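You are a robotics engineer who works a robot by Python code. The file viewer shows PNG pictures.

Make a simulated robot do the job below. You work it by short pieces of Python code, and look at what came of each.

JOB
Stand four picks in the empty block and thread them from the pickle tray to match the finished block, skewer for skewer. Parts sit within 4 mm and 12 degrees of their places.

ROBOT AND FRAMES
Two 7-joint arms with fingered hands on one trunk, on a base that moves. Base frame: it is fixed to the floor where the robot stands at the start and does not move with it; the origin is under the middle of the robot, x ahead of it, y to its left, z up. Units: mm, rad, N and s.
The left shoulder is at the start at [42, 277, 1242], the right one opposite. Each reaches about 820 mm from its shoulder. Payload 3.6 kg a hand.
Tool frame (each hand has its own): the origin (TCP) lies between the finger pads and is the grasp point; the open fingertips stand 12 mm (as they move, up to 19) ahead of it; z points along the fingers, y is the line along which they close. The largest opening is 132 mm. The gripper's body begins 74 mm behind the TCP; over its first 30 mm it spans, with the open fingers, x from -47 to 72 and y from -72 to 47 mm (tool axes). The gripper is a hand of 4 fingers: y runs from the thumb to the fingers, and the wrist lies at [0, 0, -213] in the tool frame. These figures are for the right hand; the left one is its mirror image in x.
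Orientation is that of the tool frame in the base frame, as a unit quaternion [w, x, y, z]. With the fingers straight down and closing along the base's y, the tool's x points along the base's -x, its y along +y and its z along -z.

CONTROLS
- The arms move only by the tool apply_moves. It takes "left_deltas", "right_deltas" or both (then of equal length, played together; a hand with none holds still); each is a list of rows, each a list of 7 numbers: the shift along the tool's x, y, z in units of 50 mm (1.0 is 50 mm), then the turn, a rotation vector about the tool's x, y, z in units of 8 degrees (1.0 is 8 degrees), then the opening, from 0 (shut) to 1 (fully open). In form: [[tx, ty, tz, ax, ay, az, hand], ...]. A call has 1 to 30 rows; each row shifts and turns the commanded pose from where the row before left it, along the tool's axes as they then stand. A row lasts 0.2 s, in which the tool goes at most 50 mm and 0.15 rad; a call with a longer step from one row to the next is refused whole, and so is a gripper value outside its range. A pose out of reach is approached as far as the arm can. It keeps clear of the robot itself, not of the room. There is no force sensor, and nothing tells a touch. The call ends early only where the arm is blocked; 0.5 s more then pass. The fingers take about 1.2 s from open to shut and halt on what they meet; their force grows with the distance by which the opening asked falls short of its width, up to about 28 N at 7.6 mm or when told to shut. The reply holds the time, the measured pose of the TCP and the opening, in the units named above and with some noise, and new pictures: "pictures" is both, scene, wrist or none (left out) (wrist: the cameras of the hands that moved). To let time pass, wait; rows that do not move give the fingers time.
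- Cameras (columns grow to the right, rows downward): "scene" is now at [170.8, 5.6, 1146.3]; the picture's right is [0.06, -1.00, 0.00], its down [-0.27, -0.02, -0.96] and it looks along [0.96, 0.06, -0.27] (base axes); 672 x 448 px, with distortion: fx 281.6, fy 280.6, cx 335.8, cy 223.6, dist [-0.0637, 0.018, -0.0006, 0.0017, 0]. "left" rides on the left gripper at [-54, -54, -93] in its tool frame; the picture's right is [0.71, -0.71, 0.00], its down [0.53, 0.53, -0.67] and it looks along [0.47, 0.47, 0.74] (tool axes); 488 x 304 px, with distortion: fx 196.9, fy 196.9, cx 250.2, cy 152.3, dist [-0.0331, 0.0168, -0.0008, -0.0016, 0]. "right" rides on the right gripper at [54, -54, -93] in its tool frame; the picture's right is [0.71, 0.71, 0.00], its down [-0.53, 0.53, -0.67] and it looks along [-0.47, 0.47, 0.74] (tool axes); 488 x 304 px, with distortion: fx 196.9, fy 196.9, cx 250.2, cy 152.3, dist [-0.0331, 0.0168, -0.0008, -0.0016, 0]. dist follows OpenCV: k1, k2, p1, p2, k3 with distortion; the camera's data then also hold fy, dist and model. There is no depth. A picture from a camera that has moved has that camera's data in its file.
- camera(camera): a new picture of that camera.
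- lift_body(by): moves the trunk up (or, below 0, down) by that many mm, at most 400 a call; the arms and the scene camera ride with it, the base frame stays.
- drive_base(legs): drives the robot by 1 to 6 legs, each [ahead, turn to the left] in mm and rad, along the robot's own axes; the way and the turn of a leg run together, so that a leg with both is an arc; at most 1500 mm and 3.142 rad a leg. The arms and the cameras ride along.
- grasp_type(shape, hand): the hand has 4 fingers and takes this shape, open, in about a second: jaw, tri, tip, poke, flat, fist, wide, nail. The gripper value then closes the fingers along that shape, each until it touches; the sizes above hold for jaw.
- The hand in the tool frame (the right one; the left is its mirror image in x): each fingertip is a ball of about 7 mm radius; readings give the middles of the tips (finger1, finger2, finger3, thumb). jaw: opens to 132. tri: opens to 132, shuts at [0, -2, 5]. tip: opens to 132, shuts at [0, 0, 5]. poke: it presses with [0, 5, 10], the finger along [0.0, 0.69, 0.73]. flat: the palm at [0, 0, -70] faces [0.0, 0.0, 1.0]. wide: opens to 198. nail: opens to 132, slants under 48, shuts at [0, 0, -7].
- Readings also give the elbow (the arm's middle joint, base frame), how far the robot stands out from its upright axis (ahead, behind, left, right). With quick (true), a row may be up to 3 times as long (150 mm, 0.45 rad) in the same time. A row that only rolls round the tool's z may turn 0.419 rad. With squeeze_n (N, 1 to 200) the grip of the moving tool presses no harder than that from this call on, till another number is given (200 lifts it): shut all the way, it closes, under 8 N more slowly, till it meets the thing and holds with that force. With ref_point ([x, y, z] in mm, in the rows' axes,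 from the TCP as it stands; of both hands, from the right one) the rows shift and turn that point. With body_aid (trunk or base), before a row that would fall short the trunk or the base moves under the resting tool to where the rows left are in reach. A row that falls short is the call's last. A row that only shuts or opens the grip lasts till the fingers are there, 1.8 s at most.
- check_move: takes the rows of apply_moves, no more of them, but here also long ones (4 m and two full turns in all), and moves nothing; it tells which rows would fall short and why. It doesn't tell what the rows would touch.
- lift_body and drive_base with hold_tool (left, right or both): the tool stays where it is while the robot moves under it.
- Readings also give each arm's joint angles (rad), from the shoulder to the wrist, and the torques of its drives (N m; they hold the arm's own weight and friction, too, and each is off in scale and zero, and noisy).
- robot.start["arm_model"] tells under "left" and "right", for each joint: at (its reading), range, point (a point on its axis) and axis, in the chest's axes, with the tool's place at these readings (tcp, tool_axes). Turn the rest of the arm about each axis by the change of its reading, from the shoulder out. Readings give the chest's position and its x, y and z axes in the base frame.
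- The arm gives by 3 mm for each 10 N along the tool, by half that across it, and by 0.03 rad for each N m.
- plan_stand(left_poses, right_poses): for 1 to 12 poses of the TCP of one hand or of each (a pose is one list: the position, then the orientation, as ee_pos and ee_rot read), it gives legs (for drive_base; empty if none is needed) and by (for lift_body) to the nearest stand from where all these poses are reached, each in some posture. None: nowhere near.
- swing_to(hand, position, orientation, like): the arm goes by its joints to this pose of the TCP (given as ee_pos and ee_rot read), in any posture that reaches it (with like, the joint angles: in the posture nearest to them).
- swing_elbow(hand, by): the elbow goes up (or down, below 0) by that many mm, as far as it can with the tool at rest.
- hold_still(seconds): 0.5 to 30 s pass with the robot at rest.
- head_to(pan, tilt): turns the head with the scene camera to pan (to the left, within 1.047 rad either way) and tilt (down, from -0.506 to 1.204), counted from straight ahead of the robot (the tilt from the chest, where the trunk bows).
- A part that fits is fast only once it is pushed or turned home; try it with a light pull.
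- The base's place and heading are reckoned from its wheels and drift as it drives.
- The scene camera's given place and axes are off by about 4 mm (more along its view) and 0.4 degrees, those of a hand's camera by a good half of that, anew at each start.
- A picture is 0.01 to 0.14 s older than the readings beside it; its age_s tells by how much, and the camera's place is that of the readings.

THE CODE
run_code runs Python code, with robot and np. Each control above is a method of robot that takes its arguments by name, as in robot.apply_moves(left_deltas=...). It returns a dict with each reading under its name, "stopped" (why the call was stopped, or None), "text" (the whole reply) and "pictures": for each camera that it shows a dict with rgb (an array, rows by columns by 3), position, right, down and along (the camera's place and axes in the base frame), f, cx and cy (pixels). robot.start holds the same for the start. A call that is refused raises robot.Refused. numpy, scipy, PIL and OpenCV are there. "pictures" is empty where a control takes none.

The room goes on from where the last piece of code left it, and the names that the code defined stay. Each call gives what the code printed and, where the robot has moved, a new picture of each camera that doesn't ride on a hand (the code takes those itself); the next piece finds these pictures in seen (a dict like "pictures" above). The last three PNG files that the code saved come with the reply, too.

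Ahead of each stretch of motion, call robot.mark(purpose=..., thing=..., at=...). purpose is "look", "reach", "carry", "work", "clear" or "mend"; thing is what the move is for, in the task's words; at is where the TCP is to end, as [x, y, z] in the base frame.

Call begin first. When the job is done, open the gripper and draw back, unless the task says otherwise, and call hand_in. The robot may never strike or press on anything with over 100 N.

Request:
begin()

```text
The code runs in /workdir/runs/start0.
t: 0.0
left_ee_pos: [330.7, 257.1, 1205.6]
left_ee_rot: [0.0, 0.001, 1.0, 0.0]
left_opening: 131.5
left_shape: jaw
left_fingertips: [[-72.2, -0.7, 4.5], [-0.5, 73.3, 5.3], [73.0, 0.0, 4.9], [0.2, -72.5, 4.8]]
left_joint angles: [1.518, 1.288, -0.829, 2.143, -1.089, 1.868, -0.267]
left_joint torques: [9.1, 3.03, 4.45, -2.54, -0.08, 0.0, 0.14]
left_elbow: [234.4, 511.3, 1321.5]
right_ee_pos: [415.9, -58.2, 1159.2]
right_ee_rot: [-0.001, 0.001, 1.0, 0.0]
right_opening: 132.1
right_shape: jaw
right_fingertips: [[72.5, -0.2, 4.5], [-0.1, 72.1, 5.0], [-71.9, 0.8, 5.6], [0.2, -72.5, 5.4]]
right_joint angles: [2.131, 0.7, -1.71, 1.663, -0.962, 1.325, 2.801]
right_joint torques: [14.28, 4.62, 6.35, -3.33, 0.09, 0.1, -0.15]
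right_elbow: [297.0, -315.6, 1425.6]
trunk travel left (down, up): [-500.0, 176.0]
robot x, y, heading: [2.0, 0.6, -0.001]
stands out: [495.0, 252.0, 579.0, 384.0]
chest position: [4.1, 0.1, 1223.0]
chest axes: [[0.9999, -0.0001, -0.0109], [0.0001, 1.0, 0.0], [0.0109, 0.0, 0.9999]]
head pan, tilt: [0.058, 0.274]
at 0 s; pictures: scene
```

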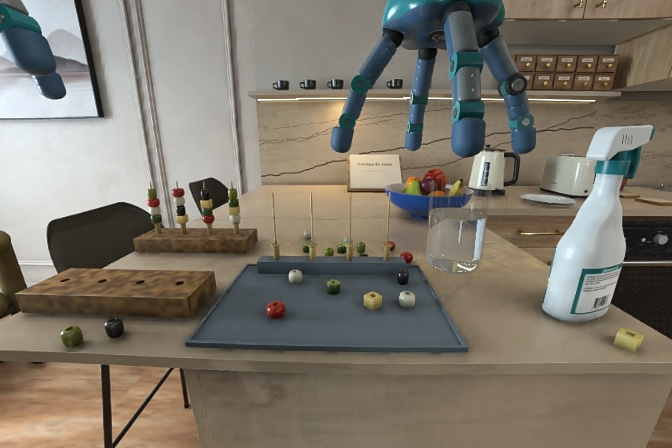

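```python
import numpy as np, cv2
from PIL import Image
s=robot.start
print({k:(v if k not in('pictures',) else None) for k,v in s.items() if k!='text'})
p=s['pictures']['scene']
print({k:v for k,v in p.items() if k!='rgb'})
def save(rgb,name,box=None,sc=3):
    im=Image.fromarray(rgb)
    if box: im=im.crop(box)
    im=im.resize((int(im.width*sc),int(im.height*sc)),Image.LANCZOS); im.save(name)
save(p['rgb'],'a.png',(0,160,280,370),5)
save(p['rgb'],'b.png',(220,170,500,370),5)
```

```text
{'stopped': None, 't': 0.0, 'left_ee_pos': [330.7, 257.1, 1205.6], 'left_ee_rot': [0.0, 0.001, 1.0, 0.0], 'left_opening': 131.5, 'left_shape': 'jaw', 'left_fingertips': [[-72.2, -0.7, 4.5], [-0.5, 73.3, 5.3], [73.0, 0.0, 4.9], [0.2, -72.5, 4.8]], 'left_joint angles': [1.518, 1.288, -0.829, 2.143, -1.089, 1.868, -0.267], 'left_joint torques': [9.1, 3.03, 4.45, -2.54, -0.08, 0.0, 0.14], 'left_elbow': [234.4, 511.3, 1321.5], 'right_ee_pos': [415.9, -58.2, 1159.2], 'right_ee_rot': [-0.001, 0.001, 1.0, 0.0], 'right_opening': 132.1, 'right_shape': 'jaw', 'right_fingertips': [[72.5, -0.2, 4.5], [-0.1, 72.1, 5.0], [-71.9, 0.8, 5.6], [0.2, -72.5, 5.4]], 'right_joint angles': [2.131, 0.7, -1.71, 1.663, -0.962, 1.325, 2.801], 'right_joint torques': [14.28, 4.62, 6.35, -3.33, 0.09, 0.1, -0.15], 'right_elbow': [297.0, -315.6, 1425.6], 'trunk travel left (down, up)': [-500.0, 176.0], 'robot x, y, heading': [2.0, 0.6, -0.001], 'stands out': [495.0, 252.0, 579.0, 384.0], 'chest position': [4.1, 0.1, 1223.0], 'chest axes': [[0.9999, -0.0001, -0.0109], [0.0001, 1.0, 0.0], [0.0109, 0.0, 0.9999]], 'head pan, tilt': [0.058, 0.274], 'pictures': None, 'arm_model': {'left': {'at': [1.51791, 1.28823, -0.82955, 2.14326, -1.08874, 1.86785, -0.26634], 'range': [[-1.15192, 2.96706], [-0.40143, 2.56563], [-2.56563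, 2.56563], [0.03491, 2.51327], [-2.86234, 2.86234], [-2.00713, 2.00713], [-3.00197, 3.00197]], 'point': [[19.0, 214.5, 1.5], [39.0, 276.9, 19.7], [90.4, 352.4, 40.3], [229.3, 511.7, 102.6], [276.0, 437.3, 143.0], [324.8, 256.7, 201.0], [325.4, 256.7, 146.0]], 'axis': [[0.0002, -0.9553, -0.2956], [0.052, -0.2951, 0.954], [-0.5493, -0.8063, -0.2195], [0.5248, -0.1284, -0.8415], [-0.249, 0.9222, -0.296], [0.9645, 0.2638, 0.0104], [-0.0109, 0.0006, 0.9999]], 'slides': [False, False, False, False, False, False, False], 'tcp': [327.1, 256.6, -11.9], 'tool_axes': [[-0.9999, -0.0006, -0.0109], [-0.0006, 1.0, -0.0006], [0.0109, -0.0006, -0.9999]]}, 'right': {'at': [2.13035, 0.6997, -1.7106, 1.66295, -0.96203, 1.3254, 2.8009], 'range': [[-1.15192, 2.96706], [-0.40143, 2.56563], [-2.56563, 2.56563], [0.03491, 2.51327], [-2.86234, 2.86234], [-2.00713, 2.00713], [-3.00197, 3.00197]], 'point': [[19.0, -214.6, 1.5], [36.0, -273.6, 30.9], [109.0, -294.8, 85.5], [291.1, -318.3, 207.3], [345.0, -238.3, 201.6], [409.0, -59.2, 154.7], [409.6, -59.2, 99.7]], 'axis': [[-0.0002, -0.9553, 0.2955], [0.5315, -0.2504, -0.8092], [0.7802, -0.2273, 0.5828], [-0.4803, 0.3791, 0.7909], [0.3272, 0.9141, -0.2395], [-0.9423, 0.3347, -0.0097], [0.0103, 0.0001, -0.9999]], 'slides': [False, False, False, False, False, False, False], 'tcp': [411.2, -59.2, -58.1], 'tool_axes': [[-0.9999, 0.0006, -0.0103], [0.0006, 1.0, 0.0001], [0.0103, 0.0001, -0.9999]]}}}
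{'position': array([ 170.8,    5.6, 1146.3]), 'right': array([ 0.0579, -0.9983,  0.    ]), 'down': array([-0.2716, -0.0157, -0.9623]), 'along': array([ 0.9607,  0.0557, -0.272 ]), 'f': 281.6, 'cx': 335.8, 'cy': 223.6, 'fy': 280.6, 'dist': array([-0.0637,  0.018 , -0.0006,  0.0017,  0.    ]), 'model': 'radial', 'age_s': 0.032}
at 0 s; pictures: a.png, b.png
```

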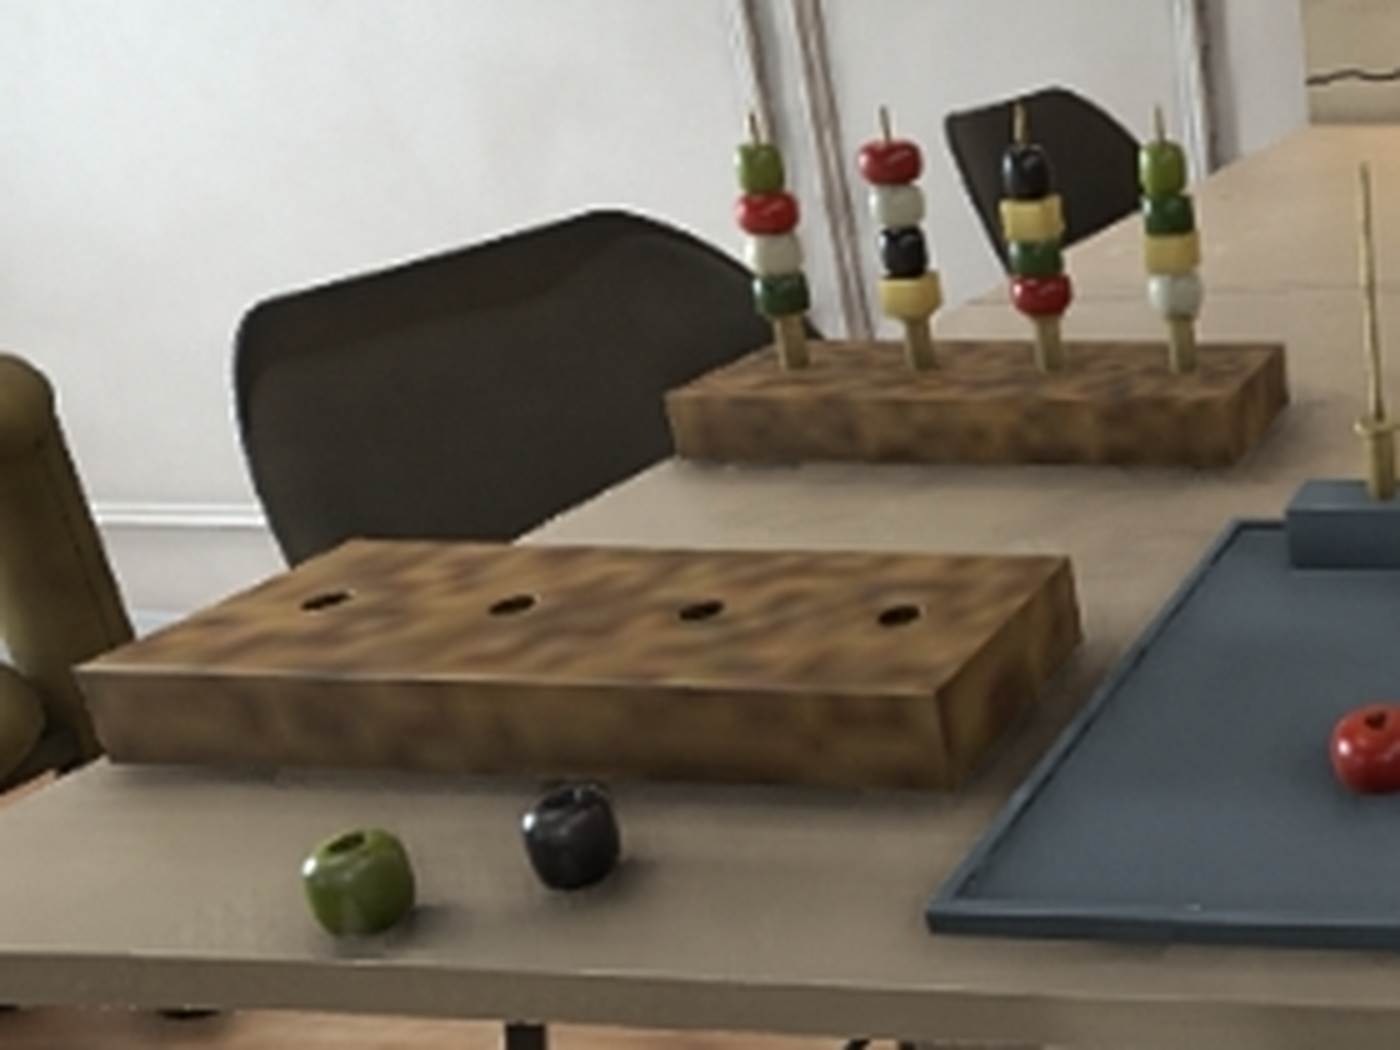

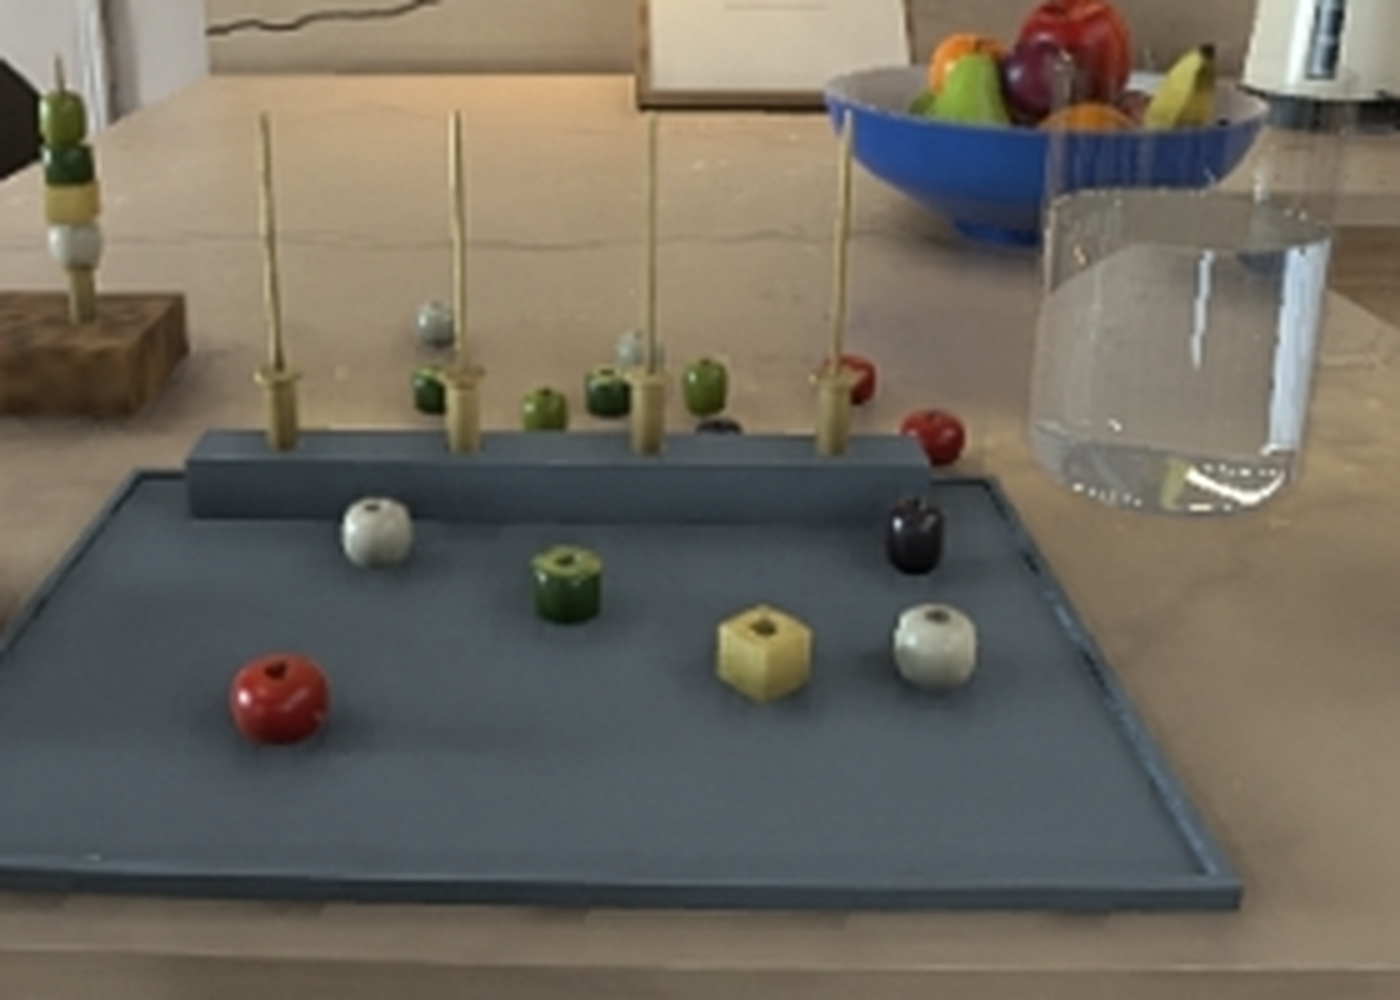

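```python
P={}
for c in ('left','right'):
    r=robot.camera(camera=c); p=r['pictures'][c]; P[c+'0']=p
    print({k:v for k,v in p.items() if k!='rgb'})
    save(p['rgb'],c+'.png',None,3)
P['s0']=s['pictures']['scene']
save(P['s0']['rgb'],'a.png',(400,120,672,380),5)
```

```text
{'position': array([ 384.1,  204. , 1299.5]), 'right': array([-0.7064, -0.7078,  0.001 ]), 'down': array([-0.5261,  0.526 ,  0.6682]), 'along': array([-0.4734,  0.4715, -0.744 ]), 'f': 196.9, 'cx': 250.2, 'cy': 152.3, 'fy': 196.9, 'dist': array([-0.0331,  0.0168, -0.0008, -0.0016,  0.    ]), 'model': 'radial', 'age_s': 0.022}
{'position': array([ 362.1, -112.7, 1251.5]), 'right': array([-0.7067,  0.7075,  0.0019]), 'down': array([0.5276, 0.5253, 0.6676]), 'along': array([ 0.4713,  0.4728, -0.7445]), 'f': 196.9, 'cx': 250.2, 'cy': 152.3, 'fy': 196.9, 'dist': array([-0.0331,  0.0168, -0.0008, -0.0016,  0.    ]), 'model': 'radial', 'age_s': 0.034}
at 0 s; pictures: left.png, right.png, a.png
```

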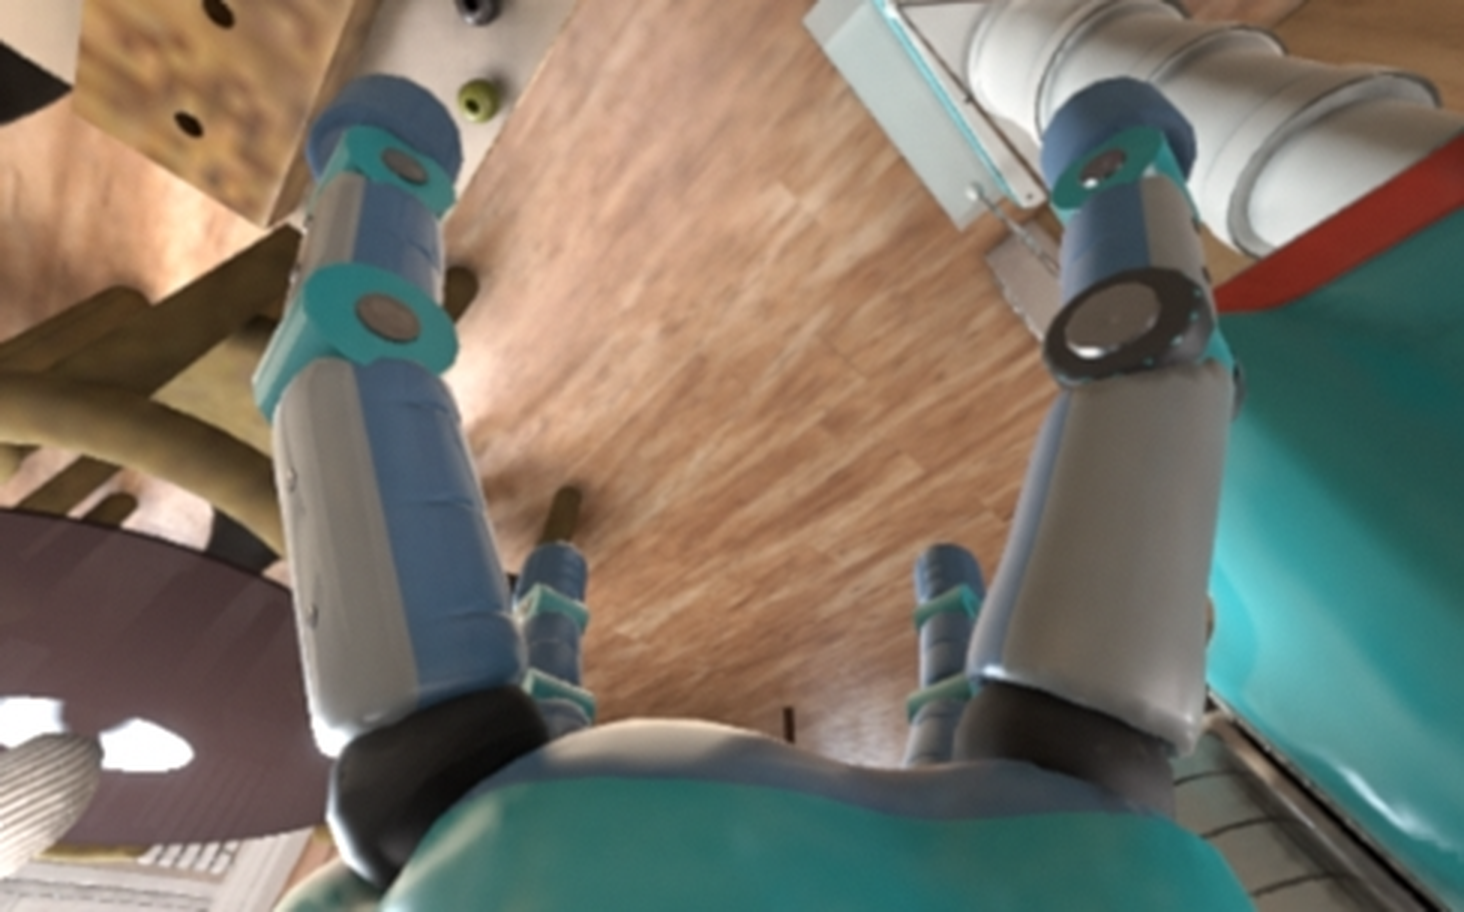

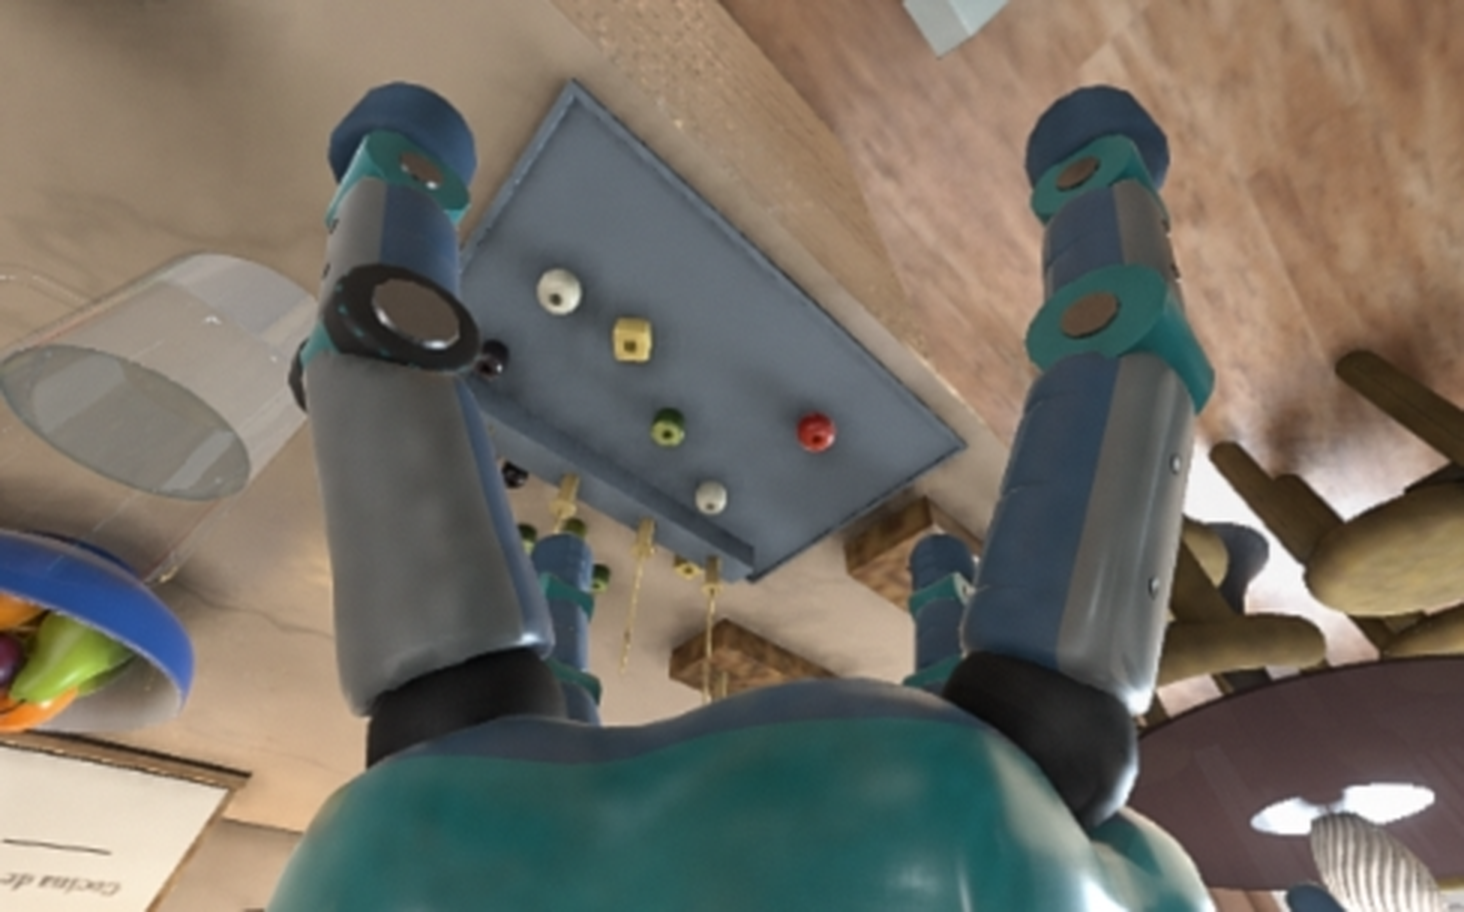

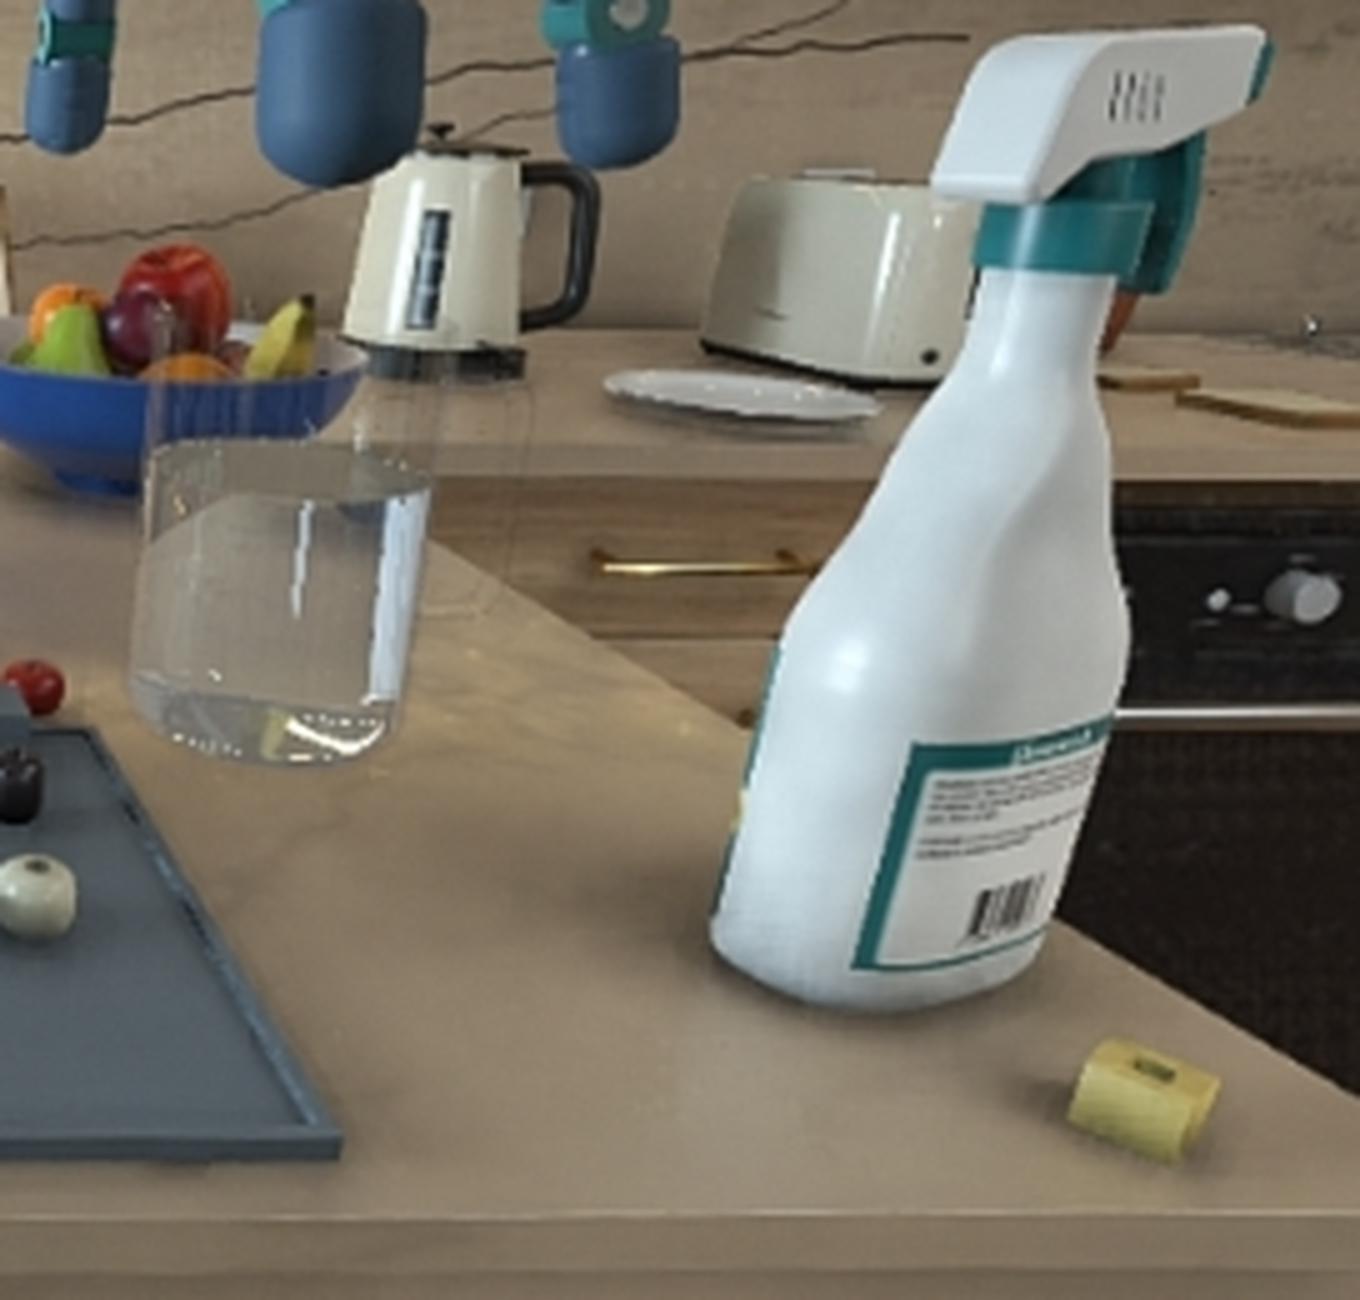

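```python
from scipy.spatial.transform import Rotation as Rot
from scipy.optimize import least_squares
def Kof(p): return np.array([[p['f'],0,p['cx']],[0,p.get('fy',p['f']),p['cy']],[0,0,1.]])
def Rof(p): return np.array([p['right'],p['down'],p['along']],float)
def ray(p,u,v):
    n=cv2.undistortPointsIter(np.array([[[u,v]]],float),Kof(p),np.array(p['dist'],float),None,None,(cv2.TERM_CRITERIA_COUNT|cv2.TERM_CRITERIA_EPS,100,1e-9))[0,0]
    d=Rof(p).T@np.array([n[0],n[1],1]); return np.array(p['position'],float),d/np.linalg.norm(d)
def proj(p,X):
    X=np.atleast_2d(np.array(X,float)); c=(X-np.array(p['position']))@Rof(p).T
    x=c[:,0]/c[:,2]; y=c[:,1]/c[:,2]; k1,k2,p1,p2,k3=p['dist']; r2=x*x+y*y
    f=1+k1*r2+k2*r2*r2+k3*r2**3
    xd=x*f+2*p1*x*y+p2*(r2+2*x*x); yd=y*f+p1*(r2+2*y*y)+2*p2*x*y
    o=np.c_[p['f']*xd+p['cx'],p.get('fy',p['f'])*yd+p['cy']]
    return o[0] if len(o)==1 else o
def onz(p,u,v,z):
    o,d=ray(p,u,v); return o+d*(z-o[2])/d[2]
def tri(obs):
    A=np.zeros((3,3));b=np.zeros(3)
    for p,u,v in obs:
        o,d=ray(p,u,v);M=np.eye(3)-np.outer(d,d);A+=M;b+=M@o
    X=np.linalg.solve(A,b)
    return X,[np.round(proj(p,X)-[u,v],1) for p,u,v in obs]
np.set_printoptions(precision=1,suppress=True,linewidth=160)
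def z2(u,v,box,sc): return (u+.5)/sc+box[0]-.5,(v+.5)/sc+box[1]-.5
S=P['s0'];R=P['right0'];L=P['left0']
b=(220,170)
pairs={'tom':((280,700),(816,433)),'onion1':((378,533),(711,497)),'gh':((567,585),(668,428)),'ch':((765,652),(632,340)),'onion2':((935,646),(559,291)),'bo':((915,536),(491,358)),'trayFR':((1240,882),(573,80))}
for k,(a,c) in pairs.items():
    print(k,tri([(S,*z2(*a,b,5)),(R,*z2(*c,(0,0),3))]))
print('trayFL',tri([(S,*z2(928,908,(0,160),5)),(R,*z2(965,447,(0,0),3))]))
for k,(a,c) in {'h1':((325,601),(188,124)),'h2':((512,605),(218,12)),'go':((358,882),(479,101)),'bo':((572,838),(478,3)),'cornerFL':((78,670),(265,225))}.items():
    print(k,tri([(S,*z2(*a,(0,160),5)),(L,*z2(*c,(0,0),3))]))
```

```text
tom (array([523.5, 115.6, 914.8]), [array([-0.8, -0.7]), array([-0.3, -0.6])])
onion1 (array([626.4, 105.7, 917.4]), [array([-0.2, -0.2]), array([-0.1, -0.2])])
gh (array([596.8,  35.8, 915.2]), [array([-0.4, -0.3]), array([-0.2, -0.4])])
ch (array([556. , -27.9, 916.1]), [array([-0.5, -0.3]), array([-0.2, -0.5])])
onion2 (array([559.2, -80.4, 917.6]), [array([-0.5, -0.3]), array([-0.2, -0.4])])
bo (array([630.1, -86.1, 919.9]), [array([-0.3, -0.2]), array([-0.1, -0.3])])
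trayFR (array([ 461.6, -137.2,  911.3]), [array([-0.8, -0.3]), array([-0.3, -0.7])])
trayFL (array([455.8, 216.6, 905.1]), [array([-0.3, -0.3]), array([-0.1, -0.2])])
h1 (array([548.1, 481.6, 933.8]), [array([ 0.7, -0.1]), array([0.3, 0.6])])
h2 (array([549.1, 412.5, 935. ]), [array([ 0.6, -0.1]), array([0.3, 0.7])])
go (array([443.5, 366. , 911. ]), [array([ 0.3, -0.1]), array([0. , 0.2])])
bo (array([466.1, 324.7, 911. ]), [array([ 0.1, -0. ]), array([0. , 0.1])])
cornerFL (array([500.9, 513.2, 933.4]), [array([ 1.2, -0.1]), array([0.3, 0.7])])
at 0 s; pictures: none, as the robot has not moved
```

```python
def sb(u,v,z): return onz(S,*z2(u,v,(220,170),5),z)
def sa(u,v,z): return onz(S,*z2(u,v,(0,160),5),z)
def sc_(u,v,z): return onz(S,*z2(u,v,(400,120),5),z)
print('holes',[sa(u,v,933) for u,v in ((325,601),(512,605),(701,610),(898,615))])
print('block corners',[sa(u,v,933) for u,v in ((78,670),(940,690),(1070,557),(355,540))])
print('block bottom',[sa(u,v,900) for u,v in ((108,762),(950,790),(1083,640))])
print('fin block',[sa(u,v,933) for u,v in ((667,397),(1240,402),(1285,344),(793,366),(920,367),(1048,369),(1182,371))])
for k,(u,v) in dict(on3=(436,322),on4=(637,350),gh2=(432,390),go2=(545,410),gh3=(608,392),go3=(705,386),tom2=(852,378),tom3=(933,436),bo3=(718,445)).items(): print(k,sb(u,v,911))
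print('ch3',sc_(1145,1100,910),'spray',sc_(880,1005,900),sc_(712,935,900),'jug',sc_(270,765,900))
print('rack',[sb(u,v,925) for u,v in ((187,460),(932,465),(210,432),(918,436),(283,447),(464,450),(647,451),(833,452))],[sb(u,v,903) for u,v in ((192,517),(928,525))])
print(tri([(S,*z2(278,376,(220,170),5)),(R,*z2(712,590,(0,0),3))]))
print(tri([(S,*z2(462,376,(220,170),5)),(R,*z2(645,548,(0,0),3))]))
print(tri([(S,*z2(646,378,(220,170),5)),(R,*z2(562,508,(0,0),3))]))
print('tip2',tri([(S,*z2(456,112,(220,170),5)),(R,*z2(625,675,(0,0),3))]))
save(R['rgb'],'a.png',(150,130,270,240),10)
save(S['rgb'],'b.png',(125,175,265,260),10)
```

```text
holes [array([549.2, 484.3, 933. ]), array([552.3, 417.1, 933. ]), array([554.9, 350. , 933. ]), array([557.5, 282.1, 933. ])]
block corners [array([501.1, 515.6, 933. ]), array([514.1, 242.1, 933. ]), array([604.3, 246.3, 933. ]), array([595.2, 521.9, 933. ])]
block bottom [array([501.9, 518.3, 900. ]), array([512.5, 243.6, 900. ]), array([604.9, 246. , 900. ])]
fin block [array([759.3, 526.9, 933. ]), array([771.9, 245.7, 933. ]), array([865.2, 255.4, 933. ]), array([810.7, 497.3, 933. ]), array([813.6, 429.4, 933. ]), array([814.9, 361.4, 933. ]), array([816.1, 291.8, 933. ])]
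on3 [893.1 126.5 911. ]
on4 [852.8  16.5 911. ]
gh2 [789.  111.9 911. ]
go2 [766.6  56.5 911. ]
gh3 [791.4  28.9 911. ]
go3 [802.  -16.9 911. ]
tom2 [817.  -88.2 911. ]
tom3 [ 745.1 -114.2  911. ]
bo3 [730.2 -20.5 911. ]
ch3 [ 480.1 -350.3  910. ] spray [ 534.3 -326.3  900. ] [ 571.4 -300.1  900. ] jug [ 692.9 -200.   900. ]
rack [array([668.6, 189.5, 925. ]), array([ 681.2, -101.3,  925. ]), array([697.6, 189.3, 925. ]), array([ 710.6, -100.9,  925. ]), array([684.1, 155.1, 925. ]), array([685.8,  82.1, 925. ]), array([689.2,   9.4, 925. ]), array([692.2, -64.3, 925. ])] [array([663.3, 187.5, 903. ]), array([ 673.5, -100. ,  903. ])]
(array([673.9, 152.7, 959.7]), [array([-0.3, -0.3]), array([-0.1, -0.3])])
(array([667.9,  79.1, 962.6]), [array([0.2, 0.2]), array([0.1, 0.2])])
(array([676.5,  10. , 960.5]), [array([0.1, 0. ]), array([0., 0.])])
tip2 (array([ 669.1,   79.9, 1064.2]), [array([-0.2, -0.3]), array([-0.1, -0.3])])
at 0 s; pictures: a.png, b.png
```

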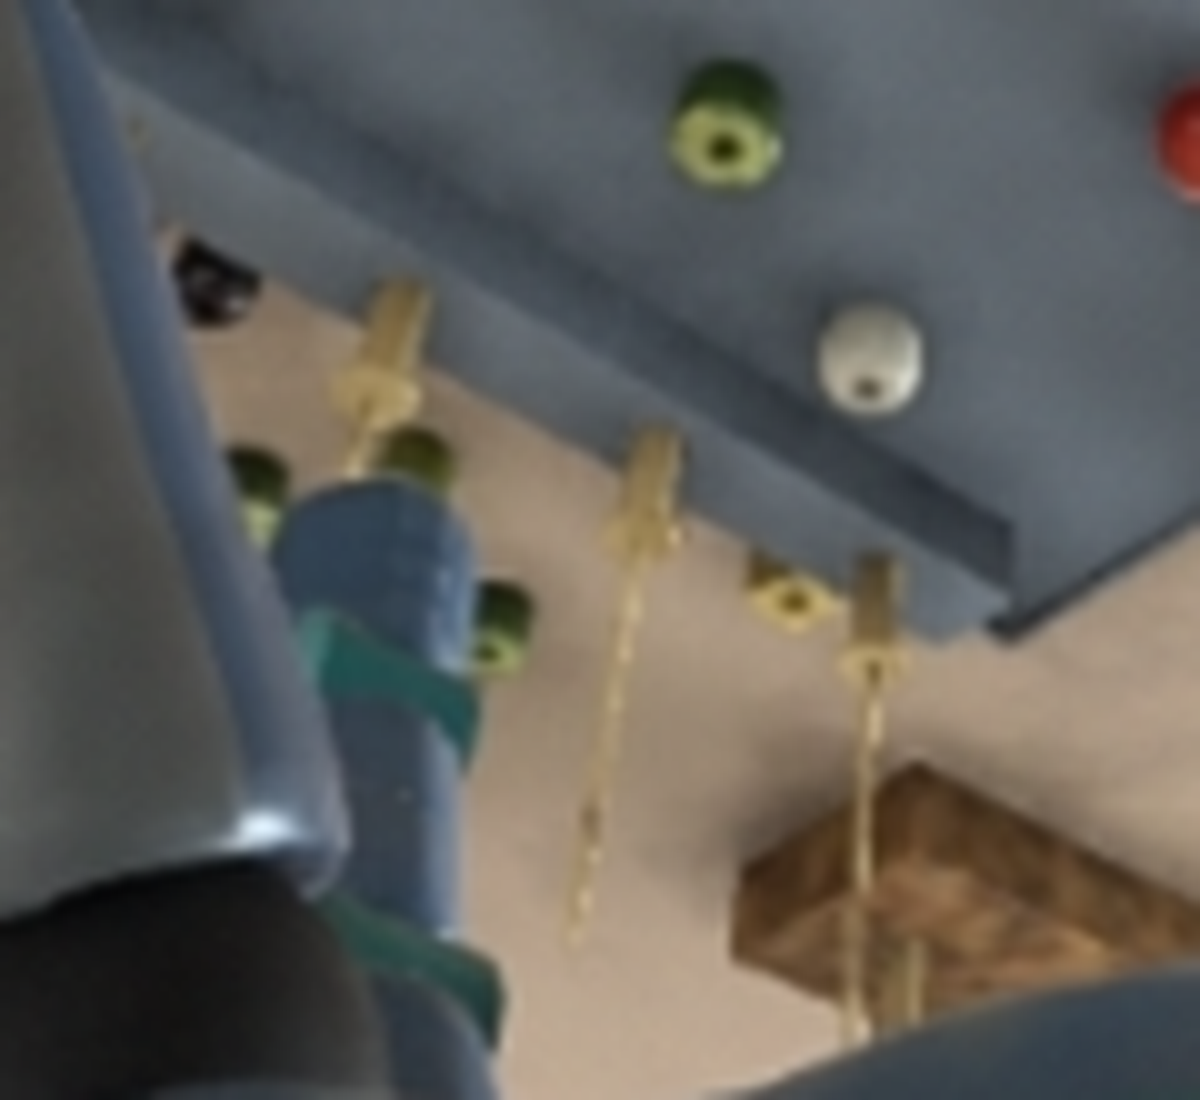

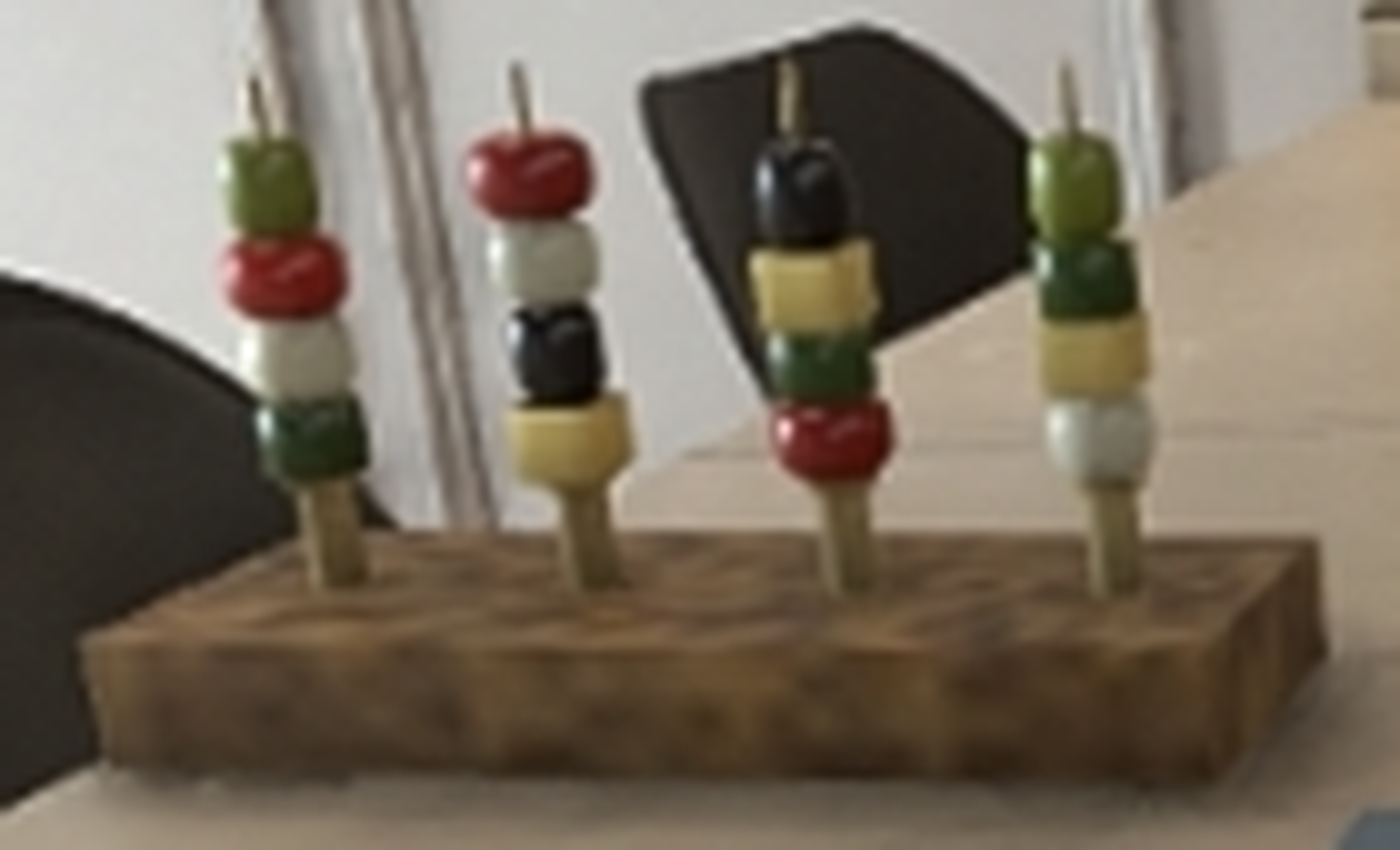

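```python
print('edge',[onz(S,u,v,900) for u,v in ((0,350),(200,356),(400,362),(670,362))])
print('left edge',[sa(u,v,900) for u,v in ((5,803),(520,542),(675,462))])
for z in (100,200,300):
    print(z,'base',onz(R,*z2(940,55,(0,0),3),z),onz(L,*z2(805,20,(0,0),3),z),onz(L,*z2(962,230,(0,0),3),z),onz(L,*z2(1030,205,(0,0),3),z))
print('cab floor',[onz(R,*z2(u,v,(0,0),3),0) for u,v in ((722,5),(830,130),(900,280))])
print('edge R',[onz(R,*z2(u,v,(0,0),3),900) for u,v in ((555,5),(700,160),(1005,440))])
print('chair',[onz(L,*z2(u,v,(0,0),3),0) for u,v in ((465,280),(568,495))],[onz(R,*z2(u,v,(0,0),3),0) for u,v in ((1345,360),(1220,455))])
print('cheese2',onz(R,*z2(793,598,(150,130),10),921))
qd=[0,0,1,0]
for pts in ([[817,-88,912],[549,484,1090]],[[853,16,912],[549,484,1090],[557,282,1090],[443,366,912]],[[675,153,1010],[549,484,1090],[680,-64,1010]],[[480,-350,912]]):
    for h in('left','right'):
        try:
            r=robot.plan_stand(**{h+'_poses':[p+qd for p in pts]}); print(h,pts,r['text'] if r else r)
        except Exception as e: print(h,e)
```

```text
edge [array([424.3, 447.8, 900. ]), array([437.1, 186.9, 900. ]), array([444. , -54.2, 900. ]), array([ 454.4, -376.1,  900. ])]
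left edge [array([480.6, 524.5, 900. ]), array([665.2, 527.1, 900. ]), array([758.1, 528.8, 900. ])]
100 base [245.2 211.5 100. ] [245.4 215.  100. ] [-240.9  218.8  100. ] [-293.    94.6  100. ]
200 base [255.3 183.3 200. ] [256.9 214.1 200. ] [-188.8  217.5  200. ] [-236.6  103.7  200. ]
300 base [265.5 155.2 300. ] [268.5 213.2 300. ] [-136.7  216.3  300. ] [-180.1  112.8  300. ]
cab floor [array([458.3, -83. ,   0. ]), array([452.8, 193.9,   0. ]), array([538.1, 539.1,   0. ])]
edge R [array([ 445.4, -160.7,  900. ]), array([448.2, -65.9, 900. ]), array([431. , 238.2, 900. ])]
chair [array([ 426.4, 1106.4,    0. ]), array([-146.3, 1545.8,    0. ])] [array([-139.3, 1513. ,    0. ]), array([ 191.2, 1635.4,    0. ])]
cheese2 [707.9 151.7 921. ]
left [[817, -88, 912], [549, 484, 1090]] legs: [[75.0, 0.0], [0.0, -1.047]]
by: -100.0
right [[817, -88, 912], [549, 484, 1090]] legs: [[0.0, 0.983], [270.4, 0.0], [0.0, 0.065]]
by: 0.0
left [[853, 16, 912], [549, 484, 1090], [557, 282, 1090], [443, 366, 912]] legs: [[75.0, 0.0], [0.0, -1.047]]
by: -100.0
right [[853, 16, 912], [549, 484, 1090], [557, 282, 1090], [443, 366, 912]] legs: [[0.0, 0.983], [270.4, 0.0], [0.0, 0.065]]
by: 0.0
left [[675, 153, 1010], [549, 484, 1090], [680, -64, 1010]] legs: [[0.0, -0.785], [106.1, 0.0], [0.0, 0.262]]
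by: 0.0
right [[675, 153, 1010], [549, 484, 1090], [680, -64, 1010]] legs: [[0.0, 1.052], [604.7, 0.0], [0.0, -1.052]]
by: 0.0
left [[480, -350, 912]] legs: [[0.0, -1.19], [403.9, 0.0], [0.0, 1.19]]
by: 0.0
right [[480, -350, 912]] legs: []
by: 0.0
at 0 s; pictures: scene
```

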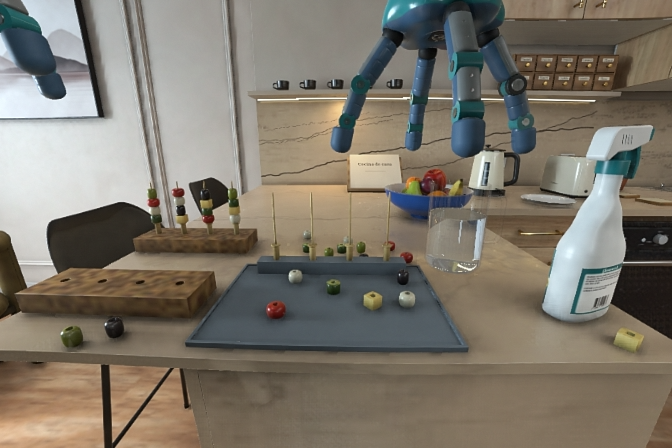

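```python
AM=s['arm_model']
def fk(h,q,full=False):
    m=AM[h];Rm=np.eye(3);t=np.zeros(3);pts=[];axs=[]
    for i in range(7):
        a=np.array(m['axis'][i]);a=a/np.linalg.norm(a);p=np.array(m['point'][i])
        pts.append(Rm@p+t);axs.append(Rm@a)
        Ri=Rot.from_rotvec(a*(q[i]-m['at'][i])).as_matrix()
        t=Rm@(p-Ri@p)+t;Rm=Rm@Ri
    X=Rm@np.array(m['tcp'])+t;Rt=Rm@np.array(m['tool_axes']).T
    return (X,Rt,np.array(pts),np.array(axs)) if full else (X,Rt)
def Rz(a): return Rot.from_euler('z',a,degrees=True).as_matrix()
R0=np.diag([-1.,1,-1])
def Rdown(yaw): return Rz(yaw)@R0
def ik(h,X,Rt,q0,it=150):
    q=np.array(q0,float);rg=np.array(AM[h]['range']);mid=rg.mean(1);hw=(rg[:,1]-rg[:,0])/2
    for k in range(it):
        x,r,pts,axs=fk(h,q,True)
        e=np.r_[(X-x)/300,Rot.from_matrix(Rt@r.T).as_rotvec()]
        J=np.r_[np.cross(axs,x-pts).T/300,axs.T]
        Jp=J.T@np.linalg.inv(J@J.T+1e-3*np.eye(6))
        u=(q-mid)/hw
        dq=Jp@e+(np.eye(7)-np.linalg.pinv(J)@J)@(-0.3*u**5)*(k<it-15)
        dq*=min(1,0.3/max(1e-9,abs(dq).max()))
        q=np.clip(q+dq,rg[:,0],rg[:,1])
    x,r,pts,axs=fk(h,q,True)
    return q,np.linalg.norm(X-x)+100*np.linalg.norm(Rot.from_matrix(Rt@r.T).as_rotvec()),np.minimum(q-rg[:,0],rg[:,1]-q),pts
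T={'h1hi':(549,484,1100),'h1lo':(549,484,1000),'h4':(557,282,1000),'go':(443,366,915),'bo':(466,325,915),'tom':(523,116,915),'on2':(559,-80,915),'ch3':(480,-350,915),'ch3hi':(450,-300,1050),'tom2':(817,-88,915),'on4':(853,16,915),'gh2':(789,112,915),'p1':(674,153,1010)}
q0=s['right_joint angles']
np.set_printoptions(precision=2)
for st in ((100,190,45),(110,160,45),(120,150,35)):
    print(st)
    for k,X in T.items():
        Xc=Rz(-st[2])@(np.array(X)-[st[0],st[1],0])-np.array([2,0,1223])
        q,e,mg,pts=ik('right',Xc,Rdown(45-st[2]),q0,80)
        print(' ',k,round(e,1),q,round(mg.min(),2),mg.argmin(),np.round(Rz(st[2])@(pts[3]+[2,0,1223])+[st[0],st[1],0]))
```

```text
(100, 190, 45)
  h1hi 0.0 [ 1.94  0.62 -1.82  1.28 -1.02  1.32  2.46] 0.55 6 [ 553.  200. 1369.]
  h1lo 0.0 [ 1.73  0.57 -1.78  1.3  -1.2   1.21  2.53] 0.48 6 [ 568.  211. 1306.]
  h4 0.0 [ 1.52  1.21 -1.59  2.1  -1.51  1.26  2.74] 0.26 6 [ 633.   17. 1300.]
  go 1.5 [ 1.04  0.65 -1.16  1.97 -1.94  1.63  3.  ] 0.0 6 [ 598.  122. 1121.]
  bo 0.0 [ 1.    0.8  -1.17  2.09 -1.92  1.59  2.99] 0.01 6 [ 615.   77. 1132.]
  tom 0.0 [ 0.38  1.51 -0.79  2.49 -1.94  1.35  2.67] 0.03 3 [ 583. -157. 1201.]
  on2 0.0 [ 0.39  2.21 -1.43  2.4  -1.8   0.5   2.05] 0.12 3 [ 493. -198. 1384.]
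  ch3 0.0 [ 0.03  2.15 -2.03  1.87  0.86  0.48 -1.06] 0.41 1 [ 499. -199. 1374.]
  ch3hi 15.7 [-0.25  2.57 -1.92  2.16  0.69  0.67 -0.97] 0.0 1 [ 473. -111. 1469.]
  tom2 0.0 [ 0.66  1.72 -1.28  1.29 -1.16  1.02  1.2 ] 0.84 1 [ 576. -166. 1268.]
  on4 0.0 [ 0.91  1.49 -1.35  1.12 -1.29  1.16  1.35] 0.85 5 [ 613. -105. 1235.]
  gh2 0.0 [ 1.01  1.46 -1.38  1.47 -1.45  1.15  1.77] 0.86 5 [ 618.  -91. 1243.]
  p1 0.0 [ 1.25  1.64 -1.4   2.   -1.46  1.29  2.19] 0.51 3 [ 600. -116. 1299.]
(110, 160, 45)
  h1hi 0.0 [ 1.92  0.51 -1.8   1.12 -1.    1.36  2.43] 0.58 6 [ 544.  198. 1358.]
  h1lo 0.0 [ 1.73  0.46 -1.76  1.14 -1.18  1.24  2.49] 0.51 6 [ 559.  207. 1295.]
  h4 0.0 [ 1.59  1.11 -1.65  2.03 -1.48  1.23  2.77] 0.23 6 [ 640.   21. 1307.]
  go 3.1 [ 1.96  0.43 -2.22  1.85 -1.25  0.63  3.  ] 0.0 6 [ 532.  211. 1356.]
  bo 0.4 [ 1.06  0.72 -1.2   1.99 -1.91  1.58  3.  ] 0.0 6 [ 618.   79. 1135.]
  tom 0.0 [ 0.45  1.36 -0.8   2.47 -1.96  1.48  2.73] 0.05 3 [ 603. -160. 1165.]
  on2 0.0 [ 0.48  2.15 -1.43  2.46 -1.9   0.61  2.22] 0.05 3 [ 510. -231. 1370.]
  ch3 0.0 [ 0.35  2.26 -2.23  1.99  0.63  0.31 -0.91] 0.31 1 [ 477. -238. 1395.]
  ch3hi 48.9 [-0.26  2.57 -1.9   2.29  0.7   0.61 -1.  ] 0.0 1 [ 484. -140. 1468.]
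  tom2 0.0 [ 0.7   1.72 -1.29  1.38 -1.23  1.02  1.32] 0.85 1 [ 587. -193. 1269.]
  on4 0.0 [ 0.95  1.47 -1.36  1.19 -1.33  1.16  1.45] 0.85 5 [ 626. -127. 1236.]
  gh2 0.0 [ 1.05  1.41 -1.4   1.48 -1.47  1.16  1.84] 0.85 5 [ 634. -105. 1240.]
  p1 0.0 [ 1.32  1.55 -1.45  1.99 -1.46  1.3   2.27] 0.52 3 [ 621. -122. 1297.]
(120, 150, 35)
  h1hi 0.0 [ 1.89  0.11 -1.66  0.6  -1.07  1.53  2.21] 0.48 5 [ 483.  202. 1311.]
  h1lo 0.0 [ 1.7   0.07 -1.62  0.64 -1.23  1.4   2.26] 0.47 1 [ 493.  203. 1253.]
  h4 0.0 [ 1.74  0.81 -1.76  1.81 -1.36  1.15  2.65] 0.35 6 [ 606.   20. 1325.]
  go 0.0 [ 2.09  0.13 -2.3   1.62 -0.77  0.56  2.62] 0.27 2 [ 468.  195. 1360.]
  bo 0.0 [ 1.55  0.52 -1.69  1.78 -1.61  1.16  2.96] 0.05 6 [ 590.   91. 1245.]
  tom 0.0 [ 0.87  1.16 -1.15  2.32 -1.92  1.47  2.72] 0.19 3 [ 600. -160. 1166.]
  on2 0.0 [ 0.55  1.89 -1.18  2.41 -1.83  0.92  2.21] 0.11 3 [ 498. -298. 1308.]
  ch3 0.0 [ 0.25  2.29 -1.79  2.11 -0.39  0.19  0.13] 0.27 1 [ 423. -293. 1406.]
  ch3hi 129.8 [ 0.15  2.57 -1.65  2.41 -0.27  0.48  0.04] 0.0 1 [ 390. -244. 1468.]
  tom2 0.0 [ 0.98  1.45 -1.37  1.27 -1.38  1.16  1.39] 0.85 5 [ 582. -216. 1237.]
  on4 0.0 [ 1.16  1.15 -1.44  0.99 -1.38  1.24  1.43] 0.77 5 [ 617. -127. 1216.]
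  gh2 0.0 [ 1.23  1.1  -1.49  1.28 -1.47  1.22  1.8 ] 0.79 5 [ 622. -104. 1224.]
  p1 0.0 [ 1.5   1.23 -1.57  1.81 -1.43  1.3   2.24] 0.7 3 [ 614. -120. 1297.]
at 0 s; pictures: none, as the robot has not moved
```

```python
import time
t0=time.time()
T={'h1hi':(549,484,1100),'h1lo':(549,484,1000),'go':(443,366,915),'tomhi':(523,116,1050),'on2':(559,-80,915),'on2hi':(559,-80,1050),'ch3':(480,-350,915),'ch3hi':(450,-300,1000),'tom2':(817,-88,915),'on4':(853,16,915)}
res=[]
for st in [(x,y,a) for a in (40,50,60) for x in (0,40,80) for y in (160,220,280)]:
    out=[]
    for k,X in T.items():
        Xc=Rz(-st[2])@(np.array(X)-[st[0],st[1],0])-np.array([2,0,1223])
        q,e,mg,pts=ik('right',Xc,Rdown(80-st[2]),[1.3,1.2,-1.5,1.6,-1.3,1.2,1.5],35)
        out.append(mg.min() if e<2 else -e/100)
    print(st,np.array(out),round(min(out),2))
print(time.time()-t0)
```

```text
(0, 160, 40) [-0.14 -0.11  0.79  0.39  0.49  0.43  0.37  0.04 -0.2  -0.46] -0.46
(0, 220, 40) [ 0.49  0.62  0.72  0.31  0.55  0.33  0.44  0.08 -0.29 -0.52] -0.52
(0, 280, 40) [ 0.54  0.67  0.52  0.28  0.5   0.25  0.36  0.15 -0.42 -0.56] -0.56
(40, 160, 40) [ 0.42  0.54  0.79  0.25  0.34  0.27  0.3  -0.12  0.7  -0.14] -0.14
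(40, 220, 40) [ 0.53  0.65  0.63  0.17  0.39  0.22  0.31  0.02  0.58 -0.12] -0.12
(40, 280, 40) [ 0.57  0.69  0.42  0.12  0.43  0.14 -0.57  0.09  0.16 -0.18] -0.57
(80, 160, 40) [ 0.48  0.61  0.68  0.12  0.19  0.12  0.24 -0.35  0.86  0.76] -0.35
(80, 220, 40) [ 0.57  0.68  0.55  0.02  0.25  0.12  0.19 -0.1   0.88  0.77] -0.1
(80, 280, 40) [ 0.6   0.71  0.34 -0.1   0.35  0.02 -0.39  0.04  0.85  0.73] -0.39
(0, 160, 50) [ 0.48  0.62  0.73  0.23  0.41  0.14  0.09 -0.06  0.47 -0.23] -0.23
(0, 220, 50) [ 0.54  0.67  0.52  0.17  0.37  0.05 -0.36  0.05 -0.06 -0.23] -0.36
(0, 280, 50) [ 0.56  0.69  0.33  0.16  0.35  0.01 -0.72  0.08 -0.25 -0.33] -0.72
(40, 160, 50) [ 0.52  0.65  0.65  0.09  0.26  0.04  0.05 -0.22  0.92  0.66] -0.22
(40, 220, 50) [ 0.57  0.69  0.43  0.03  0.32 -0.26 -0.51  0.01  0.82  0.63] -0.51
(40, 280, 50) [ 0.58  0.71  0.24  0.01  0.29 -0.45 -1.03  0.04  0.59  0.49] -1.03
(80, 160, 50) [ 0.55  0.67  0.53 -0.19  0.12 -0.24 -0.09 -0.34  0.8   0.88] -0.34
(80, 220, 50) [ 0.59  0.71  0.36 -0.53  0.21 -0.73 -0.78 -0.08  0.77  0.91] -0.78
(80, 280, 50) [ 0.61  0.72  0.17 -0.63  0.25 -0.89 -1.36  0.01  0.77  0.91] -1.36
(0, 160, 60) [ 0.53  0.67  0.52  0.1   0.29 -0.52 -1.08 -0.05  0.69  0.27] -1.08
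(0, 220, 60) [ 0.54  0.69  0.33  0.08  0.27 -0.63 -1.71 -0.3   0.4  -0.06] -1.71
(0, 280, 60) [ 0.54  0.71  0.16 -0.28  0.25 -0.42 -2.07 -1.17 -0.2  -0.2 ] -2.07
(40, 160, 60) [ 0.55  0.68  0.45 -0.18  0.23 -0.97 -1.38 -0.14  0.73  0.89] -1.38
(40, 220, 60) [ 0.57  0.7   0.25 -0.33  0.23 -1.01 -2.04 -0.72  0.75  0.83] -2.04
(40, 280, 60) [ 0.56  0.61  0.07 -0.45  0.19 -0.7  -2.51 -1.56  0.66  0.69] -2.51
(80, 160, 60) [ 0.58  0.7   0.39 -0.83  0.11 -1.41  0.58 -0.38  0.61  0.78] -1.41
(80, 220, 60) [ 0.59  0.72  0.19 -0.93  0.21 -1.37 -2.39 -1.19  0.62  0.73] -2.39
(80, 280, 60) [ 0.53  0.51  0.   -0.66  0.13 -0.93 -2.93 -1.97  0.67  0.71] -2.93
10.22805142402649
at 0 s; pictures: none, as the robot has not moved
```

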